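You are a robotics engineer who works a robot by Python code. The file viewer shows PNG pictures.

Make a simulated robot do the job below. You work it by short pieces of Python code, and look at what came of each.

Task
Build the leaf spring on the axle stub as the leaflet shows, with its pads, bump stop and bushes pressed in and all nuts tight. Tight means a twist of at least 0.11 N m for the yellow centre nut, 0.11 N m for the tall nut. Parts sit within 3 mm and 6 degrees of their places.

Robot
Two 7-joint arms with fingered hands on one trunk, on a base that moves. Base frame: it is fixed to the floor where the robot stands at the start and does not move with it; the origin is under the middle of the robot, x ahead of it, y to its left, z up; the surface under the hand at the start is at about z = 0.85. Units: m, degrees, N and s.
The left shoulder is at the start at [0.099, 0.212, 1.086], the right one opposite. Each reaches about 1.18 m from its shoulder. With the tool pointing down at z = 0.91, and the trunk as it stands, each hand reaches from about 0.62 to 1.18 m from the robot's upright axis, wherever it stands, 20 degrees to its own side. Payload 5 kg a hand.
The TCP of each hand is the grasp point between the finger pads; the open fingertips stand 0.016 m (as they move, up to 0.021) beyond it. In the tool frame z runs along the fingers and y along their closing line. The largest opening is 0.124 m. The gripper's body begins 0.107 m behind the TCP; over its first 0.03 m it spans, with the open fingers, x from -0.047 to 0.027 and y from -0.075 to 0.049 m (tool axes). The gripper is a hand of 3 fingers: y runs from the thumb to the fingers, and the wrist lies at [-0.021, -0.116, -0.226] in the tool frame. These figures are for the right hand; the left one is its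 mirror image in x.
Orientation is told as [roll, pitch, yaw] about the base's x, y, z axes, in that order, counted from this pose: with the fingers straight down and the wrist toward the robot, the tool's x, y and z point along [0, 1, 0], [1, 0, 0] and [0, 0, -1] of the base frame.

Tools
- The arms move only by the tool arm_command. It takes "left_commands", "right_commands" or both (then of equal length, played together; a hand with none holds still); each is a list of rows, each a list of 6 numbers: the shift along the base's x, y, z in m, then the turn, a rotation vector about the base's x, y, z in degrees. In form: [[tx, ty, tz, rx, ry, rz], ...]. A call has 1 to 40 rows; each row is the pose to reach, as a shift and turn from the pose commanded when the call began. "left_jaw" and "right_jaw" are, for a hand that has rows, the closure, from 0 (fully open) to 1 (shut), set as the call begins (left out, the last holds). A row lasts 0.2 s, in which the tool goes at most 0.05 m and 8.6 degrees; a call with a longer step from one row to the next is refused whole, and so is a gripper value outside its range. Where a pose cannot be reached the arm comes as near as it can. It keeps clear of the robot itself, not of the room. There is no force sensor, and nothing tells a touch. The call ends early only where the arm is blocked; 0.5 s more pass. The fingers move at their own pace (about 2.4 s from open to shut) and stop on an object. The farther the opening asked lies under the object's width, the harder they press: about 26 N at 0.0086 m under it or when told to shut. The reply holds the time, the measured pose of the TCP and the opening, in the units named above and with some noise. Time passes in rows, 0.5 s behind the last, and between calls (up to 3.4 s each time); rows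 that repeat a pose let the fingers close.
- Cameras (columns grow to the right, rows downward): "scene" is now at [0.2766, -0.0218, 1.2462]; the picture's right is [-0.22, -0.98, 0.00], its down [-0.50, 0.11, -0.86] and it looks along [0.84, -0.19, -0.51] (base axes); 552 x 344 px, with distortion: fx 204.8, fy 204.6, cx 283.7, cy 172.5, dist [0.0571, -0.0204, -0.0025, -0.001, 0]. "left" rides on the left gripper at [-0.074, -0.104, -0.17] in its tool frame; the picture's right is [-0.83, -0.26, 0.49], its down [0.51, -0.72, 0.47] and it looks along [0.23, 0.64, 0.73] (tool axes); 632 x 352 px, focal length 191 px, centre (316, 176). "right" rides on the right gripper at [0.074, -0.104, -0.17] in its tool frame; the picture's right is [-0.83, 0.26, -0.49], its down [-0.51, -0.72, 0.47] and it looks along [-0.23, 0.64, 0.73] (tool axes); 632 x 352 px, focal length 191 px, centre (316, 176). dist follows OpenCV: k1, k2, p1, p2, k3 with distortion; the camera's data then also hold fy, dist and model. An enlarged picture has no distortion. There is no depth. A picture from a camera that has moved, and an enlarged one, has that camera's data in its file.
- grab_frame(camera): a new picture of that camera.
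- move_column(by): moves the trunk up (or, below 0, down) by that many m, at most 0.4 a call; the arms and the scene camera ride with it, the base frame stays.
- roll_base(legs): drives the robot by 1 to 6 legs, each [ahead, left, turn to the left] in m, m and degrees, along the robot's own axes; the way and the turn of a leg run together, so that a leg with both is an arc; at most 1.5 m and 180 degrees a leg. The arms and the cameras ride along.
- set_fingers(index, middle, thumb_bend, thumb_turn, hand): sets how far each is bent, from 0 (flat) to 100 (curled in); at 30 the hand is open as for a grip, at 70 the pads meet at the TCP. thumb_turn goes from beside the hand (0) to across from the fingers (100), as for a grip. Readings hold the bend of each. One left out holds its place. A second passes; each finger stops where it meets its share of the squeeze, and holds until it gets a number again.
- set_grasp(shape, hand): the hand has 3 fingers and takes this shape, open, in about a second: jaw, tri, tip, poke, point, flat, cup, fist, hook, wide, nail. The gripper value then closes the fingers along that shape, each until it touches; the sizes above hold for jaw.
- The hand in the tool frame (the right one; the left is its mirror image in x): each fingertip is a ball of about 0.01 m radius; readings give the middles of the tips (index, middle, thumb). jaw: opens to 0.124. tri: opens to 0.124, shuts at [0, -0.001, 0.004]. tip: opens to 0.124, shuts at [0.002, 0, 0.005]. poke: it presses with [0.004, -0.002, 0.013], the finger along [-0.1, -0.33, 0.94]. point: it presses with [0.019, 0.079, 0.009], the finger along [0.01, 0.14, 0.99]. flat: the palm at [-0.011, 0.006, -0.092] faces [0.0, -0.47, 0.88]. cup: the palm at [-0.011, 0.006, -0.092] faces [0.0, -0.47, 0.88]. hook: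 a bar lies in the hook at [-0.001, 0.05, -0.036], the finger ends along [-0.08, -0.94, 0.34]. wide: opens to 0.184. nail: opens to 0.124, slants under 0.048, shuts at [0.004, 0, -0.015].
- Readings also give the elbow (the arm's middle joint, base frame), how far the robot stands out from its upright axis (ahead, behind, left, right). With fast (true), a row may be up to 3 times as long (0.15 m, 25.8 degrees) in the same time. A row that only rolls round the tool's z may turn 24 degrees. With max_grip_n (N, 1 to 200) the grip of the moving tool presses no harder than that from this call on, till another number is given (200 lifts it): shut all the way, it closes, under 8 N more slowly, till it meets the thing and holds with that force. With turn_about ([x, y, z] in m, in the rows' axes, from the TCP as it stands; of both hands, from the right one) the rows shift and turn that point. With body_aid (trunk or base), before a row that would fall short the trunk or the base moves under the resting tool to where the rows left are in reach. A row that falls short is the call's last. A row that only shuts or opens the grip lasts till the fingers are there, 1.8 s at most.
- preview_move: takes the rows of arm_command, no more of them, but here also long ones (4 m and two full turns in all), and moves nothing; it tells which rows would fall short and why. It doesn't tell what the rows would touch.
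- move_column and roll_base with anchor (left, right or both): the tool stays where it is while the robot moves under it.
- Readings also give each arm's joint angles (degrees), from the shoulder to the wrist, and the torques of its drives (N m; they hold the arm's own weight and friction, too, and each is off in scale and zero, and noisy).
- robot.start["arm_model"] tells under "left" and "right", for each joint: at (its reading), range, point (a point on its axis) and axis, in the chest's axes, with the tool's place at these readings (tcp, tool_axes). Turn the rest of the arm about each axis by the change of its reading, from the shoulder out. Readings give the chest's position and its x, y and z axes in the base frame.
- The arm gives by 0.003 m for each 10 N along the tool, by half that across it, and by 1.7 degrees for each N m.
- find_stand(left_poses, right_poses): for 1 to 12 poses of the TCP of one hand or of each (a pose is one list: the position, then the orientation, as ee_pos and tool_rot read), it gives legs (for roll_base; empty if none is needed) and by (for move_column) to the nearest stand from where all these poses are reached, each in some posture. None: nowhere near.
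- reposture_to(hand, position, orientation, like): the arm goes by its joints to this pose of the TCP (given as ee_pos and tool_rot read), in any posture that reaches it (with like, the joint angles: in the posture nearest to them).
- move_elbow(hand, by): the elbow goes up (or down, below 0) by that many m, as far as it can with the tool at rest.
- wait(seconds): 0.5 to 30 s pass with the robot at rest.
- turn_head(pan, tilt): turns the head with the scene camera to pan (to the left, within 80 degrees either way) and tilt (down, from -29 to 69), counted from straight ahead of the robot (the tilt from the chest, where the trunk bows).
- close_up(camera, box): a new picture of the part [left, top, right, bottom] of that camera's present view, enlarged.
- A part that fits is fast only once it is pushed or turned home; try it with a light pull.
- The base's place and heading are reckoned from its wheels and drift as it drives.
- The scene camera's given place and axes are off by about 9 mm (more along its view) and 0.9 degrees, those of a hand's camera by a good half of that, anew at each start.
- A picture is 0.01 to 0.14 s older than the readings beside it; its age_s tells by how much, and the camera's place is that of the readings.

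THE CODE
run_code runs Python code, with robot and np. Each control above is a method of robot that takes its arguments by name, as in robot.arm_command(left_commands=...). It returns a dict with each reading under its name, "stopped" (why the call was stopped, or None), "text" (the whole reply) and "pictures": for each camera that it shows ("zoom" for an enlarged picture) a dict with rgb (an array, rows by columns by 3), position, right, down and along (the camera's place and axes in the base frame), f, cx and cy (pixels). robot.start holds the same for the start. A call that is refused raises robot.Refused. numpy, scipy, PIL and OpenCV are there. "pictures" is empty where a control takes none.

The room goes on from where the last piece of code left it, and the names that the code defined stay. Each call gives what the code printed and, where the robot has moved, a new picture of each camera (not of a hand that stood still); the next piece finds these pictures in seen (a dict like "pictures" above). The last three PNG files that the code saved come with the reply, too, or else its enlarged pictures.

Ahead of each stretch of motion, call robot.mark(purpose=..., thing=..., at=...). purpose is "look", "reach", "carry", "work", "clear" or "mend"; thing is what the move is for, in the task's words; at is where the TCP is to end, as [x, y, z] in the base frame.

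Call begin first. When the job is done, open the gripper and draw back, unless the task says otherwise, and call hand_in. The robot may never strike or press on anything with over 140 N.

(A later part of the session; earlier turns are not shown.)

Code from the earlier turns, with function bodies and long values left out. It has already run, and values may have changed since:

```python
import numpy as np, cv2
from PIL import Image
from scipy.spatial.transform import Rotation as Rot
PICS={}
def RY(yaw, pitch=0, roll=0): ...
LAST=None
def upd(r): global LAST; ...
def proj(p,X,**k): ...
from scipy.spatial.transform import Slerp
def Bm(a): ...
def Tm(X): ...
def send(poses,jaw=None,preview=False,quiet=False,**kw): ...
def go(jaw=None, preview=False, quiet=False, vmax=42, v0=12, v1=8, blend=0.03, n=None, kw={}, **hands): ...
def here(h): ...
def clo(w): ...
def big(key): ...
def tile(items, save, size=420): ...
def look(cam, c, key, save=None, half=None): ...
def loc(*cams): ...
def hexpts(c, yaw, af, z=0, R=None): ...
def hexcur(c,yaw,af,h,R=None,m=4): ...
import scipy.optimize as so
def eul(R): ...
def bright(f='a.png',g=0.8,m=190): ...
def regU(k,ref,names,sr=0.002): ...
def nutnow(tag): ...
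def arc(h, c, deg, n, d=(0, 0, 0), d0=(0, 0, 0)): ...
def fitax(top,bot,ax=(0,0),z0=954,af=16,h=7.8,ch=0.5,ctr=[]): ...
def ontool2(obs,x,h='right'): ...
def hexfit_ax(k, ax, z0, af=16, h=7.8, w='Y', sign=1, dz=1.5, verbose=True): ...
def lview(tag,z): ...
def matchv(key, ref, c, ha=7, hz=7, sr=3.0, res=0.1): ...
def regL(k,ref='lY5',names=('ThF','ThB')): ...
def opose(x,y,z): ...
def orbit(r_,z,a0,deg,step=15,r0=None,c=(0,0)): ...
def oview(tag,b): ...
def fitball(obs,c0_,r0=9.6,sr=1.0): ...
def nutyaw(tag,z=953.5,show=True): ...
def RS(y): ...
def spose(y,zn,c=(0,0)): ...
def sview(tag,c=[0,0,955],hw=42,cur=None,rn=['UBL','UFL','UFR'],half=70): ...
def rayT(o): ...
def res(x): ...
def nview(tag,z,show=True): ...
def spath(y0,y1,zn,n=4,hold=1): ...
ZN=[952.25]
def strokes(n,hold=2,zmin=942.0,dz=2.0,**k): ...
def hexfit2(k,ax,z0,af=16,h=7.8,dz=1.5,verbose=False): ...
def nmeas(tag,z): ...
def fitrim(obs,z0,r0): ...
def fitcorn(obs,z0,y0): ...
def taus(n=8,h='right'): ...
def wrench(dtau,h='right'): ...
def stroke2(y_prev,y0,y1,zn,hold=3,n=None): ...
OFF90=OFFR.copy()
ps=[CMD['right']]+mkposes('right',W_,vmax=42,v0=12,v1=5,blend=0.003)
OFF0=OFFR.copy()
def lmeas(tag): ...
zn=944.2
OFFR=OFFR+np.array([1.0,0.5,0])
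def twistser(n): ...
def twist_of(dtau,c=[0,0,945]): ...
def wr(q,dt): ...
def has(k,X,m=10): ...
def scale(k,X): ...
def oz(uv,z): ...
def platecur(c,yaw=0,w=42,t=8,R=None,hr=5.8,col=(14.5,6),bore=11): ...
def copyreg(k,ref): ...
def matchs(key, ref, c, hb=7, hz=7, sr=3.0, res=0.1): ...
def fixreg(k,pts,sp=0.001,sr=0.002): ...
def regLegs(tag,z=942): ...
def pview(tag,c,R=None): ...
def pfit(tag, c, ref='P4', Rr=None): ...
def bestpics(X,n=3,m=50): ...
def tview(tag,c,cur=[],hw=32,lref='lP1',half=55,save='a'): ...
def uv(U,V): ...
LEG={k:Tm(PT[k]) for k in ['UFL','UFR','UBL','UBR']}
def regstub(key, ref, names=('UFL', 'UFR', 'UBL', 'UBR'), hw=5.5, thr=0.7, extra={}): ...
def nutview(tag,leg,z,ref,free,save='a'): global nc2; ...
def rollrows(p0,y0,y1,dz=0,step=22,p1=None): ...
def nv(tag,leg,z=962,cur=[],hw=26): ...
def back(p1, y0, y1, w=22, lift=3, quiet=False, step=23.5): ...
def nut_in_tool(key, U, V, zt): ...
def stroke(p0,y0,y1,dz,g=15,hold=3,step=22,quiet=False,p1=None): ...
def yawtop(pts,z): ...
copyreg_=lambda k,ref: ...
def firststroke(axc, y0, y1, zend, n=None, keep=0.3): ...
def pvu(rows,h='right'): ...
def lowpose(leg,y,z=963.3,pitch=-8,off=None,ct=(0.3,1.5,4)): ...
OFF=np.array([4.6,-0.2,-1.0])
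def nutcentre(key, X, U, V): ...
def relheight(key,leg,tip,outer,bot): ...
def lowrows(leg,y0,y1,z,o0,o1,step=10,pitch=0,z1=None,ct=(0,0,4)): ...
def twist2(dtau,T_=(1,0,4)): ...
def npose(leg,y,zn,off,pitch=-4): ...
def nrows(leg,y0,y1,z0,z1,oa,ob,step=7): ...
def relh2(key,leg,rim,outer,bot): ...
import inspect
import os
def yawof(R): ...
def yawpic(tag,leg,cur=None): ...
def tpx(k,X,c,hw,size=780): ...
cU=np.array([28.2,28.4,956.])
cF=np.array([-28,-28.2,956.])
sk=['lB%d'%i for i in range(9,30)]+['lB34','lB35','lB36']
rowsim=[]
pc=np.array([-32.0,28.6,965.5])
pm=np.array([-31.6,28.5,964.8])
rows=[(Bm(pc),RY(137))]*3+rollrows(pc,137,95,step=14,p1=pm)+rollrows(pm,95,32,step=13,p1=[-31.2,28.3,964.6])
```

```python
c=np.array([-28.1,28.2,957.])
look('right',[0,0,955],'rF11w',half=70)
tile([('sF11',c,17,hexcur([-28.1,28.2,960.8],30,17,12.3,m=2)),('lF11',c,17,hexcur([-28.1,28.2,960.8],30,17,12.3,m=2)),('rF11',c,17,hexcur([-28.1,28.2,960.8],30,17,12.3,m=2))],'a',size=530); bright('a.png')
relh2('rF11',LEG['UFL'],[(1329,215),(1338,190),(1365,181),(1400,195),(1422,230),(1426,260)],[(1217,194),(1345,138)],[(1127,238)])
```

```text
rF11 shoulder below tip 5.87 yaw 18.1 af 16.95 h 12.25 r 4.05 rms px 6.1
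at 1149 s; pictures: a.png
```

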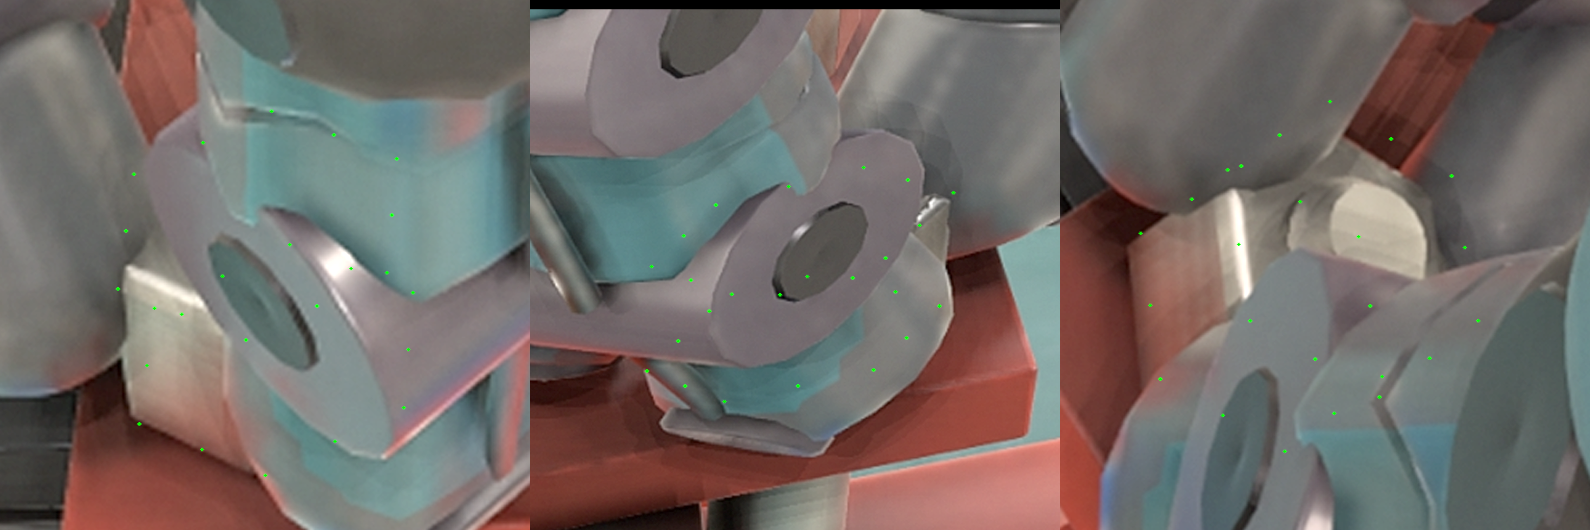

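```python
p,R=here('right')
rows=[(Bm(p),R),(Bm(p+[0,0,1.5]),R),(Bm(p+[0,0,3]),R)]+[(Bm(p+[0,0,4]),RY(y)) for y in (48,66,84)]
send({'right':rows},{'right':clo(25)},fast=True)
yawpic('F12',LEG['UFL'])
c=np.array([-28.1,28.2,958.])
tile([('sF12',c,14,[]),('rF12',c,14,[])],'a',size=780)
```

```text
clock 1152.2 stopped None
right T [-31.7  29.  969.3] rpy [ 0.  -0.3 83.8] w 0.0257 tri bend [62.0, 62.0, 62.0, 100.0] 
   tips [[0.0132, 0.0214, 0.0046], [-0.013, 0.0214, 0.0053], [0.0001, -0.0239, 0.0033]] 
   q [140.3, 41.3, -88.7, 125.0, 104.6, -55.2, -0.6] tau [31.05, -2.61, 15.24, -5.14, 0.14, 1.07, 0.14] elbow [-0.107 -0.525  1.167]
autoreg [('scene', 31)]
at 1152 s; pictures: scene, right, a.png
```

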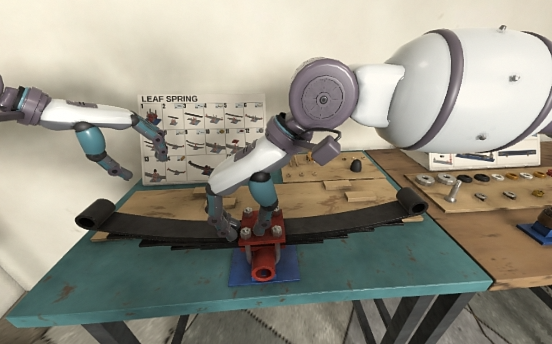

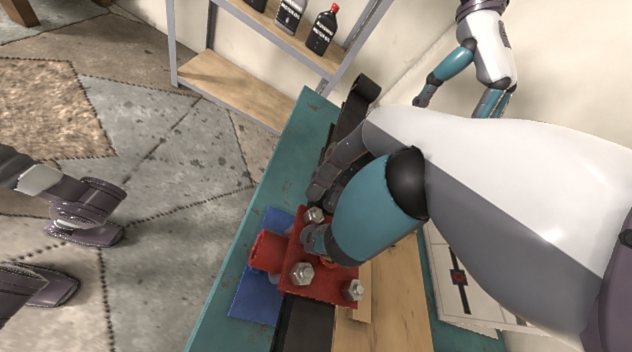

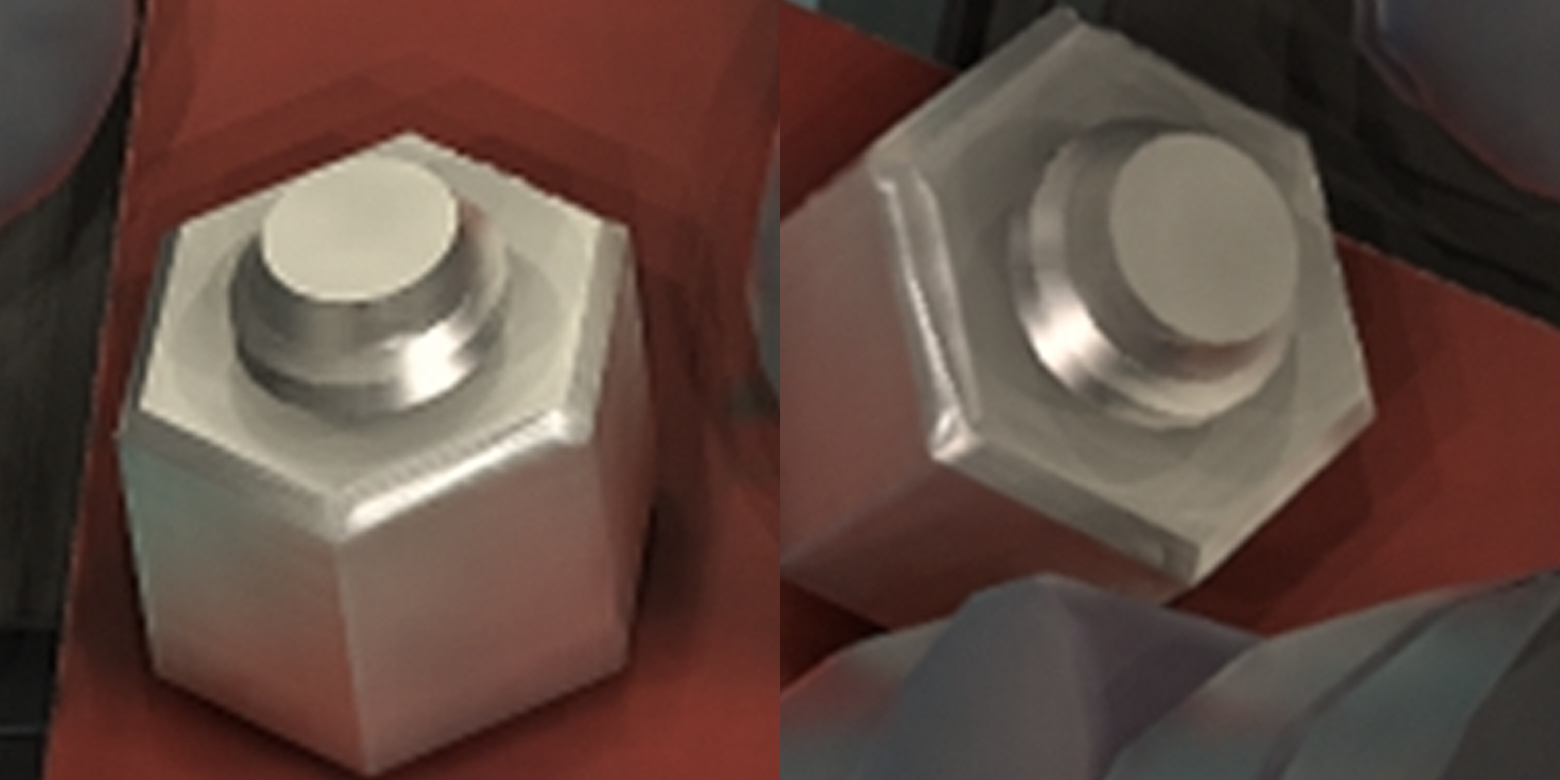

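```python
relh2('sF12',LEG['UFL'],[(262,240),(290,183),(360,157),(430,175),(458,220),(430,275),(355,302),(290,285)],[(117,436),(335,541),(594,447),(170,232),(632,236)],[(152,671),(369,776),(627,665)])
relh2('rF12',LEG['UFL'],[(1108,225),(1130,160),(1190,131),(1265,170),(1299,255),(1280,315),(1222,345),(1145,310)],[(864,160),(1068,6),(1306,134),(1377,415),(1193,587),(932,460)],[(783,567)])
from scipy.ndimage import map_coordinates, gaussian_filter
def autonut(key,leg,y0,z0=960.8,show=None,ch=0.85,verbose=True):
    img=gaussian_filter(big(key).astype(float),(1.0,1.0,0)); C=Tm(PICS[key]['position'])
    sc=np.linalg.norm(proj(key,Bm(leg+np.array([1,0,0.])))-proj(key,Bm(leg))); sc=max(sc,np.linalg.norm(proj(key,Bm(leg+np.array([0,1,0.])))-proj(key,Bm(leg))))
    def model(x):
        # x: du,dv,z,yaw,r
        P_=[];D_=[];G_=[]
        for a in np.radians(np.arange(0,360,8)):
            P_.append(leg+x[4]*np.array([np.cos(a),np.sin(a),0])); D_.append([-np.sin(a),np.cos(a),0]); G_.append(0)
        Ht=hexpts([leg[0],leg[1],x[2]],x[3],17-2*x[5],x[6]); Hs=hexpts([leg[0],leg[1],x[2]],x[3],17,0); Hb=hexpts([leg[0],leg[1],x[2]],x[3],17,-12.2)
        for i in range(6):
            j=(i+1)%6; m=(Hs[i]+Hs[j])/2; n=(m-leg)*[1,1,0]; n/=np.linalg.norm(n); v=(C-m)/np.linalg.norm(C-m)
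            for t in np.linspace(.15,.85,9):
                if n@v>0.15:
                    for g,H_ in ((1,Ht),(2,Hs),(3,Hb)): P_.append(H_[i]+(H_[j]-H_[i])*t); D_.append(H_[j]-H_[i]); G_.append(g)
                elif (n*0.707+[0,0,.707])@v<0.05: P_.append(Ht[i]+(Ht[j]-Ht[i])*t); D_.append(Ht[j]-Ht[i]); G_.append(1)
                elif (n*0.707+[0,0,.707])@v>0.3: P_.append(Hs[i]+(Hs[j]-Hs[i])*t); D_.append(Hs[j]-Hs[i]); G_.append(2)
        P_=np.array(P_); D_=np.array(D_,float); D_/=np.linalg.norm(D_,axis=1)[:,None]
        u=proj(key,np.array([Bm(p) for p in P_])); t=proj(key,np.array([Bm(p) for p in P_+0.1*D_]))-u; t/=np.linalg.norm(t,axis=1)[:,None]
        return u+x[:2],np.c_[t[:,1],-t[:,0]],np.array(G_)
    def search(u,n,rng):
        s=np.arange(-rng,rng+.01,0.25); Q=u[:,None]+s[None,:,None]*n[:,None]
        V=np.stack([map_coordinates(img[...,c],[Q[...,1]-.5,Q[...,0]-.5],order=1,mode='nearest') for c in range(3)],-1)
        g=np.linalg.norm(np.gradient(V,axis=1),axis=2); return s,g
    x=np.array([0,0,z0,y0,3.53,0.8,ch]); u,n,G_=model(x); best=(-1,)
    for yy in (y0-3,y0,y0+3):
        x[3]=yy; u,n,G_=model(x)
        for du in np.arange(-2.5,2.51,0.15)*sc:
            for dv in np.arange(-2.5,2.51,0.15)*sc:
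                s,g=search(u+[du,dv],n,0.25); v=np.sqrt(g[:,1]).mean()
                if v>best[0]: best=(v,du,dv,yy)
    x[:2]=best[1:3]; x[3]=best[3]
    for rng in (0.45,0.35,0.3,0.3):
        u,n,G_=model(x); s,g=search(u,n,round(rng*sc*4)/4); i=g.argmax(1); ok=(i>0)&(i<len(s)-1); w=np.sqrt(np.clip(g.max(1),0,4))*ok; tgt=u+s[i][:,None]*n
        x00=x.copy()
        def res(xx):
            uu,nn,GG=model(xx)
            if len(uu)!=len(u): return np.r_[np.ones(len(u))*10,0,0,0]
            return np.r_[((uu-tgt)*n).sum(1)*w/sc,(xx[4]-3.53)*2,(xx[5]-0.8)*30,(xx[6]-ch)*30]
        x=so.least_squares(res,x,loss='soft_l1',f_scale=0.08,diff_step=None,x_scale=[1,1,.1,1,.1,.1,.1]).x
    u,n,G_=model(x); r=((u-tgt)*n).sum(1)/sc
    if verbose: print(key,'depth %.3f yaw %.1f r %.2f'%(leg[2]-x[2],x[3]%60,x[4]),'n',int(ok.sum()),'/',len(ok),'rms by group',[round(float(np.sqrt(np.mean(r[(G_==g_)&ok]**2))),2) for g_ in range(4)])
    return leg[2]-x[2],x[3]%60,u
for k,l,y in [('sF7z','UFL',42.5),('sF10b','UFL',47),('sF12','UFL',24),('sF7f','UFR',45),('sD4f','UFR',45),('sD4u','UBL',37.6),('sA21','UBL',30),('sA18','UBL',19),('sB11','UFR',45),('sB36','UFR',44)]:
    try: autonut(k,LEG[l],y)
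    except Exception as e: print(k,e)
```

```text
sF12 shoulder below tip 5.39 yaw 25.4 af 17.05 h 11.75 r 3.50 rms px 3.1
rF12 shoulder below tip 5.19 yaw 26.4 af 17.08 h 11.14 r 3.54 rms px 3.1
sF7z depth 5.038 yaw 42.5 r 3.48 n 110 / 117 rms by group [0.05, 0.15, 0.06, 0.05]
sF10b depth 5.071 yaw 47.2 r 3.49 n 109 / 126 rms by group [0.03, 0.1, 0.12, 0.08]
sF12 depth 5.057 yaw 26.1 r 3.48 n 134 / 144 rms by group [0.06, 0.08, 0.1, 0.04]
sF7f depth 5.109 yaw 45.3 r 3.49 n 137 / 144 rms by group [0.08, 0.08, 0.1, 0.03]
sD4f depth 5.086 yaw 45.1 r 3.50 n 138 / 144 rms by group [0.08, 0.12, 0.07, 0.05]
sD4u depth 5.118 yaw 37.6 r 3.48 n 123 / 135 rms by group [0.07, 0.1, 0.06, 0.03]
sA21 depth 5.219 yaw 29.5 r 3.48 n 123 / 135 rms by group [0.08, 0.11, 0.09, 0.07]
sA18 depth 4.916 yaw 18.7 r 3.48 n 121 / 135 rms by group [0.09, 0.09, 0.08, 0.09]
sB11 depth 4.873 yaw 45.5 r 3.49 n 135 / 144 rms by group [0.1, 0.1, 0.08, 0.03]
sB36 depth 5.233 yaw 44.3 r 3.54 n 119 / 126 rms by group [0.12, 0.11, 0.1, 0.03]
at 1152 s; pictures: none, as the robot has not moved
```

```python
pc=np.array([-31.7,28.5,965.0]); p,R=here('right')
send({'right':[(Bm(pc+[0,0,3]),RY(100)),(Bm(pc+[0,0,1]),RY(116)),(Bm(pc),RY(116))]},{'right':clo(22)},fast=True,quiet=True)
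rows=[(Bm(pc),RY(116))]*3+rollrows(pc,116,36,step=20,p1=[-31.2,28.3,964.5])
send({'right':rows},{'right':clo(2)},fast=True,max_grip_n=13.5)
TL=np.vstack([LAST['right_joint torques'],twistser(3)])
yawpic('F13',LEG['UFL'],26)
```

```text
clock 1155.9 stopped None
right T [-35.5  27.2 965.8] rpy [ 0.3  0.1 36.2] w 0.0 tri bend [73.0, 69.0, 70.0, 100.0] 
   tips [[0.0082, -0.006, 0.0005], [-0.0126, 0.0102, 0.0066], [-0.0042, -0.0086, 0.002]] 
   q [142.4, 38.0, -86.8, 135.5, 74.3, -72.9, 66.2] tau [30.48, -1.58, 13.91, -10.95, -3.46, 0.63, 0.15] elbow [-0.093 -0.503  1.178]
autoreg [('scene', 9)]
at 1157 s; pictures: scene, right, a.png
```

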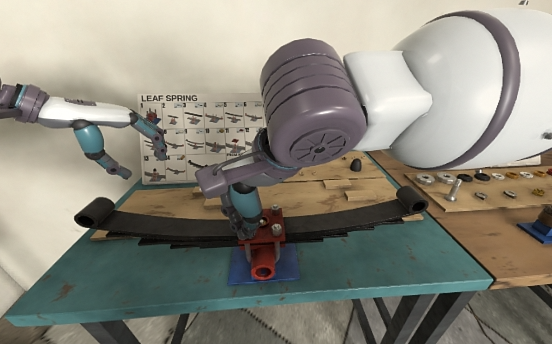

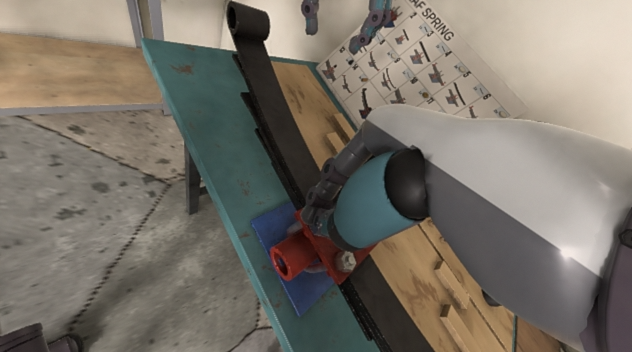

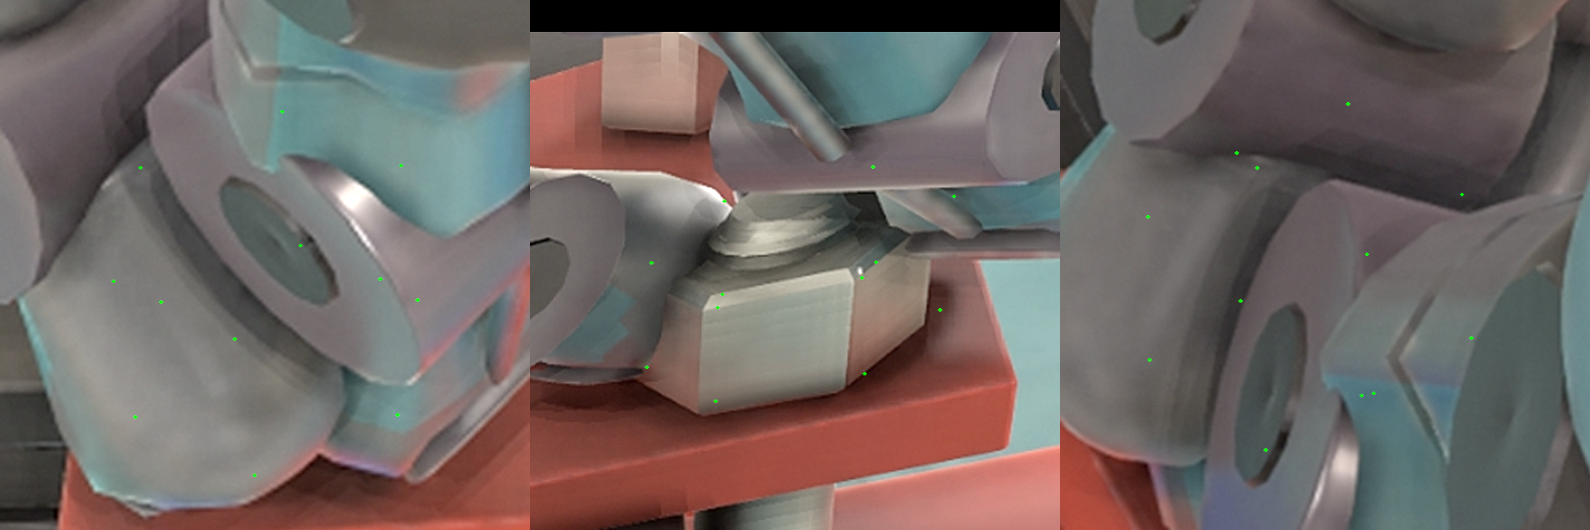

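```python
robot.mark(purpose='reach',thing='tall nut',at=list(Bm([-31.5,-28,964.6])))
p,R=here('right')
send({'right':[(Bm(p+[0,0,z]),R) for z in (3,8,13,18)]+[(Bm(p+[0,-8,22]),RY(50)),(Bm(p+[0,-20,22]),RY(70)),(Bm(p+[0,-36,22]),RY(90)),(Bm(p+[0,-50,22]),RY(110)),(Bm([-32,-27.8,985]),RY(130))]},{'right':clo(24)},fast=True)
def allnuts(tag,cams='sl',y0=None):
    it=[]
    for n in ('UFL','UFR','UBL','UBR'):
        c=LEG[n]*[1,1,0]+[0,0,957]
        if 's' in cams: look('scene',c,'s'+tag+n,half=14)
        if 'l' in cams: look('left',c,'l'+tag+n,half=20); copyreg('l'+tag+n,'lF1z')
        if 'r' in cams: look('right',c,'r'+tag+n,half=22)
    loc('scene'); ims=[]
    for cam in cams:
        tile([(cam+tag+n,LEG[n]*[1,1,0]+[0,0,957],15,[]) for n in ('UFL','UFR','UBL','UBR')],'a',size=400); ims.append(np.array(Image.open('a.png')))
    Image.fromarray(np.vstack(ims)).save('a.png')
allnuts('G1')
```

```text
clock 1159.8 stopped None
right T [-32.8 -27.2 984. ] rpy [ -0.4  -0.2 129.9] w 0.0222 tri bend [62.0, 62.0, 63.0, 100.0] 
   tips [[0.0116, 0.0213, 0.0045], [-0.0117, 0.022, 0.0046], [-0.0001, -0.0221, 0.0034]] 
   q [127.1, 38.2, -72.1, 113.7, 126.8, -83.0, -51.6] tau [34.64, 0.24, 14.7, -2.18, 1.2, 0.55, 0.07] elbow [-0.08  -0.501  1.08 ]
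autoreg [('scene', 13)]
at 1160 s; pictures: scene, right, a.png
```

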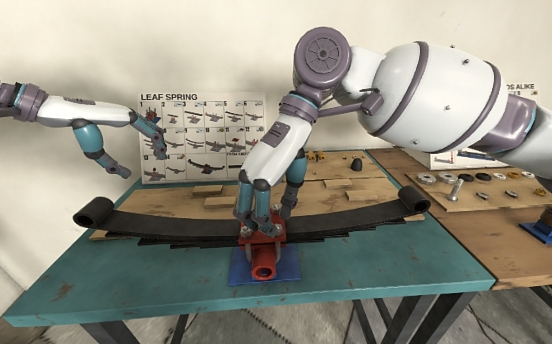

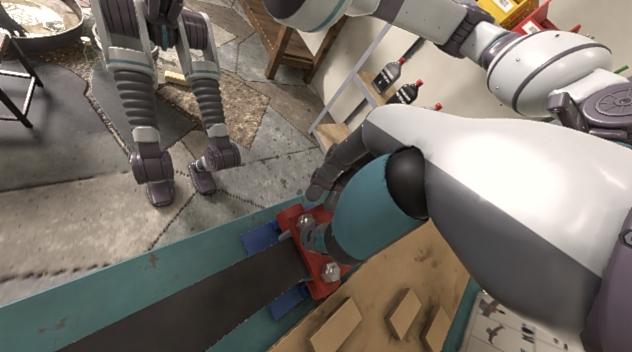

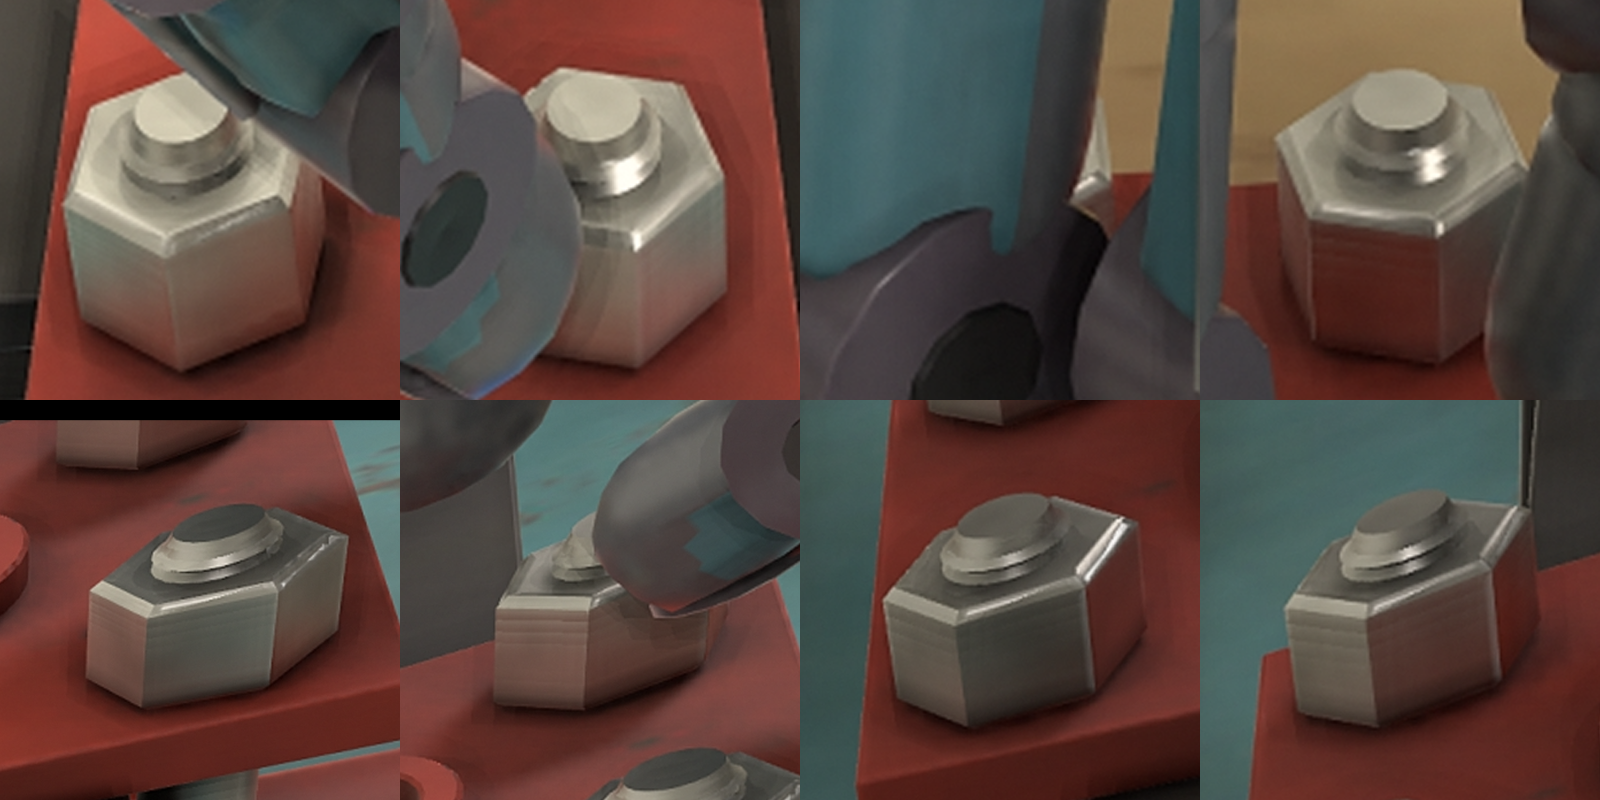

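```python
for k,l,y in [('sG1UFL','UFL',26),('lG1UFL','UFL',26),('lG1UBL','UBL',37.6),('lG1UBR','UBR',42),('sG1UBR','UBR',42),('lD6n','UBR',41),('lD4u','UBL',37.6),('lB22','UFR',43),('lB24','UFR',43),('lB20','UFR',43),('lB12','UFR',45)]:
    try: autonut(k,LEG[l],y)
    except Exception as e: print(k,e)
```

```text
sG1UFL depth 5.154 yaw 23.9 r 3.49 n 131 / 144 rms by group [0.09, 0.08, 0.1, 0.04]
lG1UFL depth 5.039 yaw 23.6 r 3.46 n 132 / 144 rms by group [0.02, 0.09, 0.16, 0.11]
lG1UBL depth 5.054 yaw 37.4 r 3.47 n 127 / 144 rms by group [0.09, 0.12, 0.15, 0.1]
lG1UBR depth 5.073 yaw 43.6 r 3.47 n 133 / 144 rms by group [0.04, 0.1, 0.13, 0.14]
sG1UBR depth 5.242 yaw 42.8 r 3.49 n 123 / 135 rms by group [0.08, 0.08, 0.06, 0.09]
lD6n depth 5.106 yaw 40.1 r 3.45 n 145 / 153 rms by group [0.04, 0.12, 0.11, 0.12]
lD4u depth 4.995 yaw 36.8 r 3.47 n 129 / 144 rms by group [0.07, 0.12, 0.13, 0.12]
lB22 depth 4.891 yaw 41.7 r 3.49 n 133 / 144 rms by group [0.06, 0.12, 0.16, 0.15]
lB24 depth 4.859 yaw 40.9 r 3.45 n 139 / 144 rms by group [0.03, 0.13, 0.17, 0.15]
lB20 depth 4.969 yaw 43.0 r 3.52 n 130 / 144 rms by group [0.07, 0.1, 0.14, 0.13]
lB12 depth 4.745 yaw 44.7 r 3.47 n 135 / 144 rms by group [0.04, 0.15, 0.15, 0.16]
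at 1160 s; pictures: none, as the robot has not moved
```

```python
ks=list(PICS.keys()); i0=ks.index('lP8')
print([(k,PICS[k]['pose'].split('@')[1]) for k in ks[:i0] if '@' in PICS[k]['pose'] and float(PICS[k]['pose'].split('@')[1])>480 and not k.startswith('auto')])
```

```text
[('sT1', '596.9'), ('sT2', '601.8'), ('sF2', '1074.6'), ('lF2', '1074.6'), ('lW1', '586.0'), ('rW1', '586.0'), ('sW1', '586.0'), ('sS27a', '480.4'), ('sS27b', '482.9'), ('sS28a', '485.4'), ('sS28b', '487.7'), ('sS29a', '490.0'), ('sS29b', '492.3'), ('sS30a', '494.8'), ('sS30b', '497.3'), ('sS31a', '499.8'), ('sS31b', '502.4'), ('sS32a', '504.9'), ('sS32b', '507.4'), ('sS33a', '509.9'), ('sS33b', '512.3'), ('sS34a', '514.8'), ('sS34b', '516.9'), ('sS35a', '519.1'), ('sS35b', '521.4'), ('sS36a', '523.8'), ('sS36b', '526.3'), ('sS37a', '529.0'), ('sS37b', '531.5'), ('sS38a', '534.0'), ('sS38b', '536.5'), ('sS39a', '539.1'), ('sS39b', '541.6'), ('sS40a', '544.1'), ('sS40b', '546.6'), ('sS41a', '549.1'), ('sS41b', '551.6'), ('sS42a', '554.1'), ('sS42b', '556.5'), ('sS43a', '559.0'), ('sS43b', '561.3'), ('sS44a', '564.1'), ('sS44b', '566.8'), ('sS45a', '569.4'), ('sS45b', '571.7'), ('sS46a', '574.0'), ('sS46b', '576.4'), ('sS47a', '578.7'), ('sS47b', '581.2'), ('sS48a', '583.4'), ('sS48b', '586.0'), ('lW2', '586.0'), ('sT0', '595.5'), ('sT3', '604.8'), ('sT4', '606.1'), ('sT5', '609.1'), ('sT6', '611.4'), ('sT7', '614.1'), ('sT8', '618.6'), ('sT9', '623.4'), ('sS49a', '626.5'), ('sS49b', '629.8'), ('sS50a', '632.4'), ('sS50b', '635.9'), ('lU1', '640.3'), ('rU1', '640.3'), ('lV0', '641.3'), ('lV1', '644.0'), ('lV2', '645.1'), ('lV3', '649.1'), ('lV4', '654.7'), ('lV5', '658.4'), ('lV6', '662.4'), ('lV7', '663.2'), ('lV8', '665.7'), ('lV9', '670.3'), ('wright676.5', '676.5'), ('rP1', '676.5'), ('sP1',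 '676.5'), ('lP1', '676.5'), ('lP1c', '676.5'), ('wright677.5', '677.5'), ('wright679.5', '679.5'), ('rP2', '679.5'), ('sP2', '679.5'), ('lP2', '679.5'), ('rP3', '680.8'), ('sP3', '680.8'), ('lP3', '680.8'), ('rP4', '685.1'), ('sP4', '685.1'), ('lP4', '685.1'), ('sP5', '685.9'), ('lP5', '685.9'), ('sP6', '687.2'), ('lP6', '687.2'), ('sP7', '688.7'), ('lP7', '688.7')]
at 1160 s; pictures: none, as the robot has not moved
```

```python
cY=np.array([0,0,944.])
sk=['sS46b','sS47b','sS48b','sT0','sT1','sT2','sT3','sT4','sT5','sT6','sT7','sT8','sT9','sS49a','sS49b','sS50a','sS50b','sP4']
rowsim=[]
for j in range(0,18,6):
    tile([(k,cY,16,[]) for k in sk[j:j+6]],'t',size=266); rowsim.append(np.array(Image.open('t.png')))
Image.fromarray(np.vstack(rowsim)).save('a.png'); os.remove('t.png'); bright('a.png')
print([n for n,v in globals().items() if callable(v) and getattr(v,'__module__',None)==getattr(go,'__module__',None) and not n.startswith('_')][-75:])
```

```text
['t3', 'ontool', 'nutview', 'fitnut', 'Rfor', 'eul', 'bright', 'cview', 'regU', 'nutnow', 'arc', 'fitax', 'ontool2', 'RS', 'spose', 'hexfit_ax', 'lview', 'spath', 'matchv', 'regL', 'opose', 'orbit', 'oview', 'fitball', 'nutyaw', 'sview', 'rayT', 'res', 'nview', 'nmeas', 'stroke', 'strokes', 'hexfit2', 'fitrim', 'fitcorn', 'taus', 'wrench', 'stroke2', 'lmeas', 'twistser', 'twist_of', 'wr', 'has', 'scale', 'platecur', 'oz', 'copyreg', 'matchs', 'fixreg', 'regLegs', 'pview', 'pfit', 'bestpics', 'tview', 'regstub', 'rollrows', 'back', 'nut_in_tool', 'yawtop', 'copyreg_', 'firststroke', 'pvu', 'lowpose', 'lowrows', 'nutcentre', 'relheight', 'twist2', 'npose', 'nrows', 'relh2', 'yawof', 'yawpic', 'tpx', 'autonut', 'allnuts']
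at 1160 s; pictures: a.png
```

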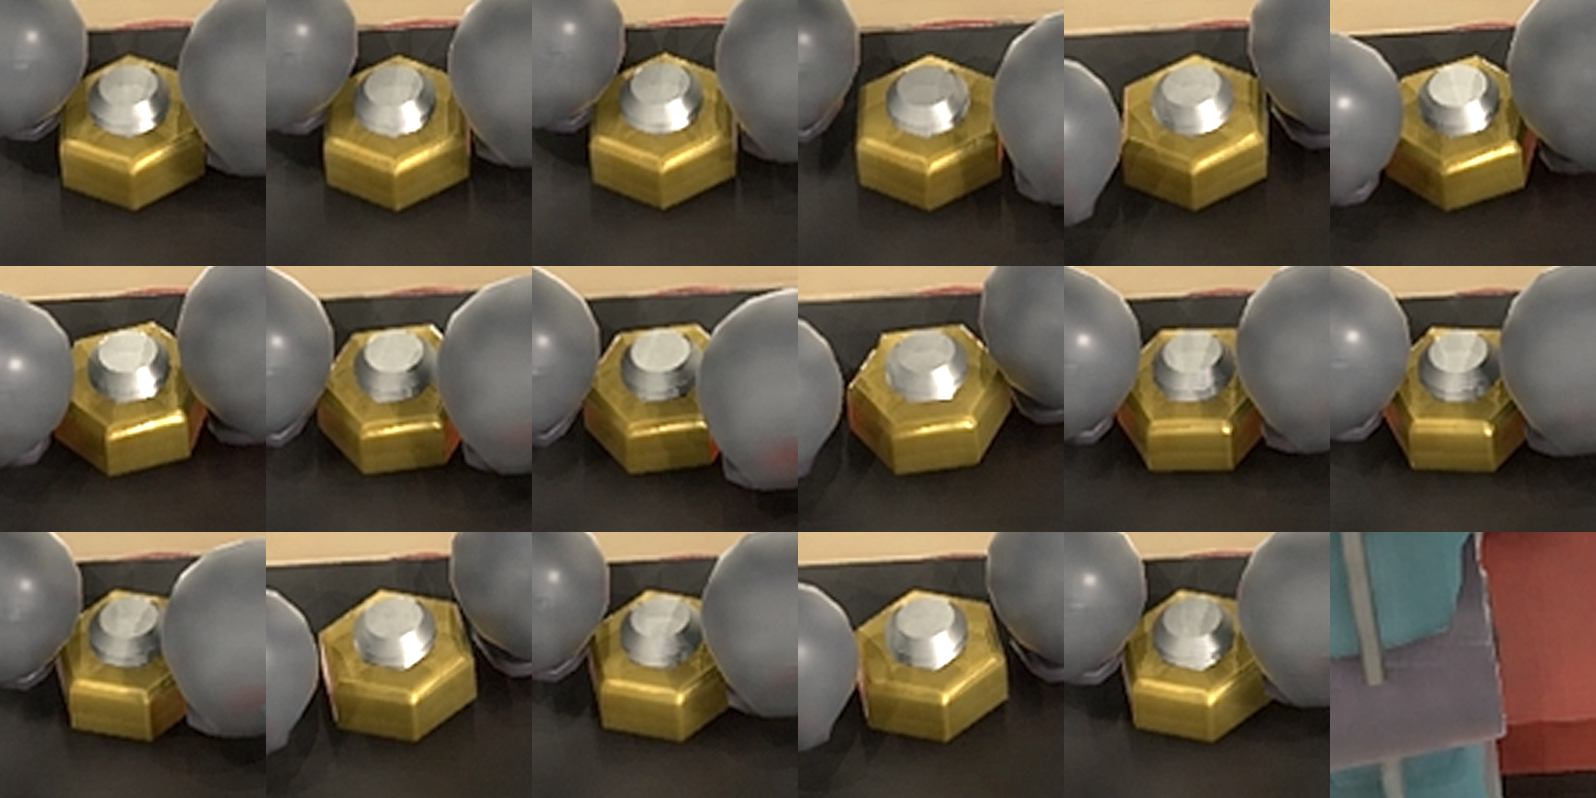

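```python
names=[n for n,v in globals().items() if not callable(v) and not n.startswith('_')]
for n in ['TS','tA','tB','t0_','t1_','t2_','t3_','SA','SB','tw','F_','TW','S0']:
    v=globals()[n]; print(n,np.round(v,2).tolist() if isinstance(v,(np.ndarray,list,tuple)) and not isinstance(v,dict) else v)
for k in ['sS48b','sT0','sT1','sT2','sT3','sT4','sT5','sT6','sT7','sT8','sT9','sS49b','sS50b']:
    P_=PICS[k]; print(k,P_['pose'],{kk:v for kk,v in P_.items() if kk in('tips',)})
```

```text
TS {0: ('lP8', array([658.9379, 330.9926]), np.float64(0.8048785718905768), 790), 1: ('sP8', array([551.7204, 346.4084]), np.float64(1.337103363604218), 790), 2: ('rP3', array([650.7511, 338.2893]), np.float64(0.8073312580551318), 530), 3: ('rP2', array([642.5396, 170.1226]), np.float64(2.3908990716310945), 400), 4: ('sS46b', array([548.0713, 376.6761]), np.float64(0.7165650825637732), 225), 5: ('sS47b', array([547.2065, 375.2669]), np.float64(0.7257156221265677), 225), 6: ('sS48b', array([558.3002, 374.7695]), np.float64(0.7249924231260266), 225), 7: ('sS41b', array([557.3607, 373.8543]), np.float64(0.6347138300825785), 200)}
tA [29.24, -1.42, 12.2, -4.13, -0.49, -0.46, 0.08]
tB [30.84, 0.1, 12.98, -5.64, -1.12, -0.94, 0.12]
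t0_ [33.73, -1.87, 16.04, -3.47, 0.89, 0.82, 0.09]
t1_ [30.36, -4.34, 14.57, -5.16, 0.14, 1.21, 0.19]
t2_ [29.43, -4.79, 13.64, -7.03, -0.63, 1.06, 0.16]
t3_ [28.75, -4.42, 13.49, -3.21, 0.51, 0.21, 0.08]
SA [[32.27, 5.17, 10.01, -9.07, -1.82, -3.47, 0.46], [31.6, 5.51, 10.46, -8.25, -1.43, -2.9, 0.32], [31.51, 5.02, 9.45, -7.6, -1.21, -3.02, 0.32]]
SB [[31.0, 1.23, 12.4, -7.38, -0.42, -1.48, 0.09], [30.55, 1.85, 12.62, -7.44, -0.26, -1.42, 0.02], [30.57, 2.02, 13.0, -7.22, -0.29, -1.53, 0.2]]
tw [-0.3, -0.32, -0.24, -0.29, -0.31, -0.39]
F_ [[-4.1, 0.9, -2.6], [-4.9, 0.0, -3.0], [-4.8, -0.4, -2.9], [-4.7, -0.2, -2.9], [-4.4, -0.1, -2.7], [-5.0, 0.0, -3.1]]
TW {0: ('rC1w', array([575.6811, 348.4223]), np.float64(1.3165458211430212), 790), 1: ('sC1z', array([548.1598, 350.5188]), np.float64(1.9725772898904939), 790), 2: ('rN4d', array([632.51  , 349.8306]), np.float64(1.4679032903296838), 530), 3: ('rP2', array([642.5396, 170.1226]), np.float64(2.3908990716310945), 400), 4: ('sS46b', array([548.0713, 376.6761]), np.float64(0.7165650825637732), 225), 5: ('sS47b', array([547.2065, 375.2669]), np.float64(0.7257156221265677), 225), 6: ('sS48b', array([558.3002, 374.7695]), np.float64(0.7249924231260266), 225), 7: ('sS41b', array([557.3607, 373.8543]), np.float64(0.6347138300825785), 200)}
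S0 [[33.74, -0.05, 14.72, 0.17, 1.76, -0.68, 0.04], [34.12, -1.4, 14.9, -0.06, 1.71, -0.72, 0.14]]
sS48b scene@586.0 {}
sT0 scene@595.5 {}
sT1 scene@596.9 {}
sT2 scene@601.8 {}
sT3 scene@604.8 {}
sT4 scene@606.1 {}
sT5 scene@609.1 {}
sT6 scene@611.4 {}
sT7 scene@614.1 {}
sT8 scene@618.6 {}
sT9 scene@623.4 {}
sS49b scene@629.8 {}
sS50b scene@635.9 {}
at 1160 s; pictures: none, as the robot has not moved
```

```python
print('zn',zn,'ZN',ZN,'OFFR',OFFR,'OFF90',OFF90,'OFF0',OFF0,'OFF',OFF)
print([ (Tm(p).round(1).tolist(),round(yawof(R))) for p,R in ps])
for k in ['rW1','rU1']:
    t,R=PICS[k]['tcp']; print(k,Tm(t).round(1),yawof(R),PICS[k]['tips']*1000)
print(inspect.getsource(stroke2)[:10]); 
print([k for k in PICS if k[0] in 'rl' and '@' in PICS[k]['pose'] and 300<float(PICS[k]['pose'].split('@')[1])<642])
tile([('sT3',np.array([0,0,950.]),24,[]),('sT8',np.array([0,0,950.]),24,[]),('sS50b',np.array([0,0,950.]),24,[])],'a',size=530); bright('a.png')
tile([('sB32',np.array([-28,-28.2,964.]),24,[]),('lB31',np.array([-28,-28.2,964.]),24,[]),('lW1',np.array([0,0,950.]),24,[])],'b',size=530); bright('b.png')
```

```text
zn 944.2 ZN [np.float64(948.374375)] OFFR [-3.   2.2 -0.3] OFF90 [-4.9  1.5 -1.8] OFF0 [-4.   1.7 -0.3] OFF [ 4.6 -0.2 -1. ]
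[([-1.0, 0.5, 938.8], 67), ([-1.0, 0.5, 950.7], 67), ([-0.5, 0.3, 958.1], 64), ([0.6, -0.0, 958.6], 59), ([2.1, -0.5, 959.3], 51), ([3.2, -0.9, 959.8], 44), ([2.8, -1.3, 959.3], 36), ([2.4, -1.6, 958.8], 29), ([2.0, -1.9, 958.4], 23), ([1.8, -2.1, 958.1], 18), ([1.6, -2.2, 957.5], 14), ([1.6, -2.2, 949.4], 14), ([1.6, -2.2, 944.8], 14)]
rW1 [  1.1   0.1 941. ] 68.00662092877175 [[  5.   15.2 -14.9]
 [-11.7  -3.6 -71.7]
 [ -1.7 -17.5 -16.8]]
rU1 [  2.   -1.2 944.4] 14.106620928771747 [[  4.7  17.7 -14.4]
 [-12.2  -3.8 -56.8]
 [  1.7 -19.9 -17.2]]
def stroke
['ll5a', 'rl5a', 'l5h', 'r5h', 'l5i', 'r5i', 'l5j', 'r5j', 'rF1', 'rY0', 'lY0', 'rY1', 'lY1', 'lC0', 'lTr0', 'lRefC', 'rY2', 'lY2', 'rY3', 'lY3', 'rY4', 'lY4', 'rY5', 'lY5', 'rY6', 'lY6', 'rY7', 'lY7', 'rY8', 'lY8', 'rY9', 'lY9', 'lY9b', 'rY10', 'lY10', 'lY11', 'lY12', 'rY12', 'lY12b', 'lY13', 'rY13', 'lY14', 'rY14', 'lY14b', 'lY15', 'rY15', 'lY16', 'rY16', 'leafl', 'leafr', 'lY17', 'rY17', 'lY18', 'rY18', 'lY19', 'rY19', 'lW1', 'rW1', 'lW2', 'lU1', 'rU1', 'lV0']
at 1160 s; pictures: a.png, b.png
```

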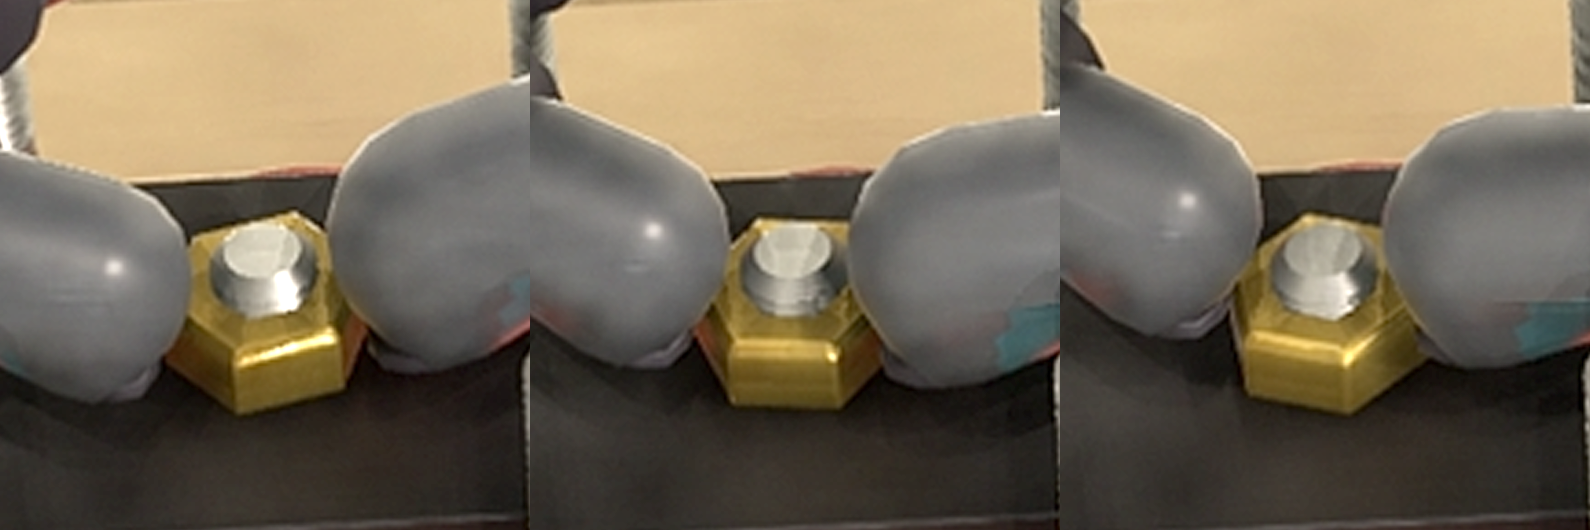

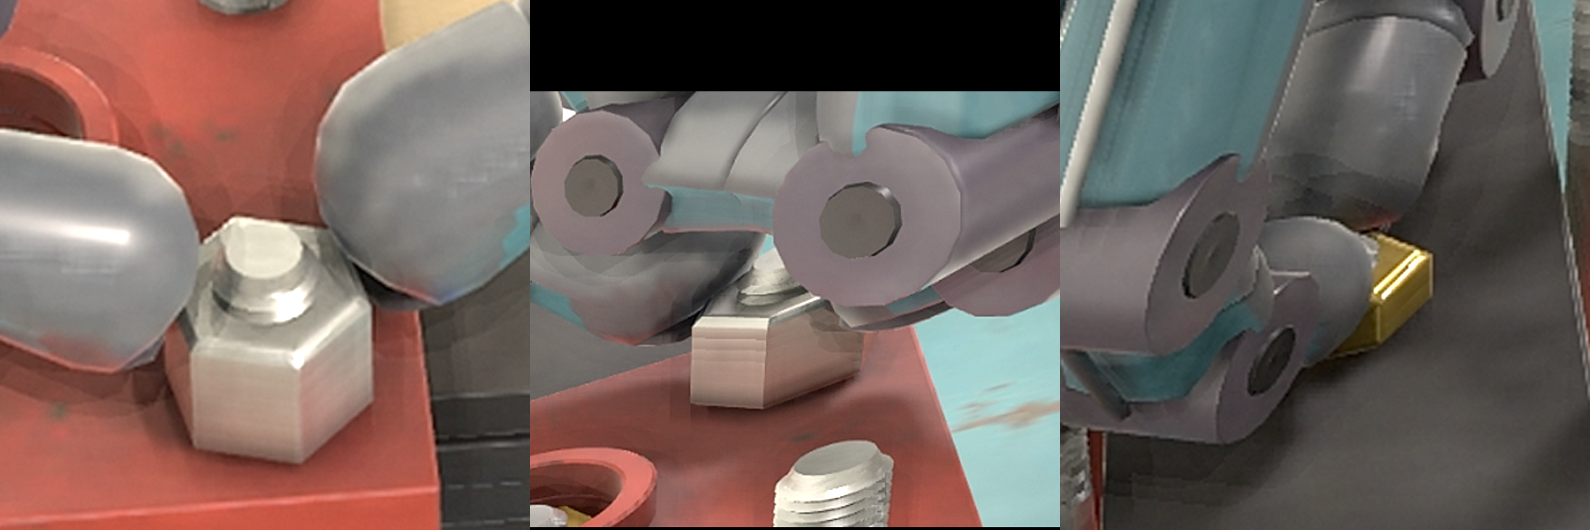

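```python
LF=LEG['UFR']; off=np.array([4.5,-0.5,0.])
q,R=npose(LF,108,956.8,off); print(q.round(1))
robot.mark(purpose='reach',thing='tall nut',at=list(Bm(q)))
upd(robot.set_grasp(shape='nail',hand='right'))
p,R0=here('right')
qh=q+[0,0,13]
rows=[]
sl=Slerp([0,1],Rot.from_matrix([R0,R]))
for t,zf in zip(np.linspace(0.1,1,10),[0,0,0,0.02,0.08,0.2,0.4,0.65,0.88,1]):
    rows.append((Bm(np.r_[p[:2]+(qh-p)[:2]*t,p[2]+(qh[2]-p[2])*zf]),sl(t).as_matrix()))
send({'right':rows},{'right':clo(21)})
look('right',[0,-10,955],'rH1w',half=70)
nv('H1',LF,z=964,hw=26)
tile([('rH1w',LEG[n],12,[Bm(LEG[n])]) for n in ('UFR','UBR','UFL','UBL')],'b',size=400)
```

```text
[-28.8 -25.8 952.2]
clock 1163.4 stopped None
right T [-29.3 -25.9 966.5] rpy [  0.1  -3.9 108.1] w 0.0226 nail bend [73.0, 93.0, 50.0, 100.0] 
   tips [[0.0049, 0.0194, -0.0147], [-0.0133, -0.003, -0.0579], [0.0034, -0.0232, -0.0166]] 
   q [126.4, 44.8, -74.4, 119.5, 119.9, -69.1, -34.8] tau [31.63, -0.84, 15.15, -2.05, 0.8, 0.99, 0.07] elbow [-0.115 -0.546  1.075]
autoreg [('scene', 11)]
at 1163 s; pictures: scene, right, a.png, b.png
```

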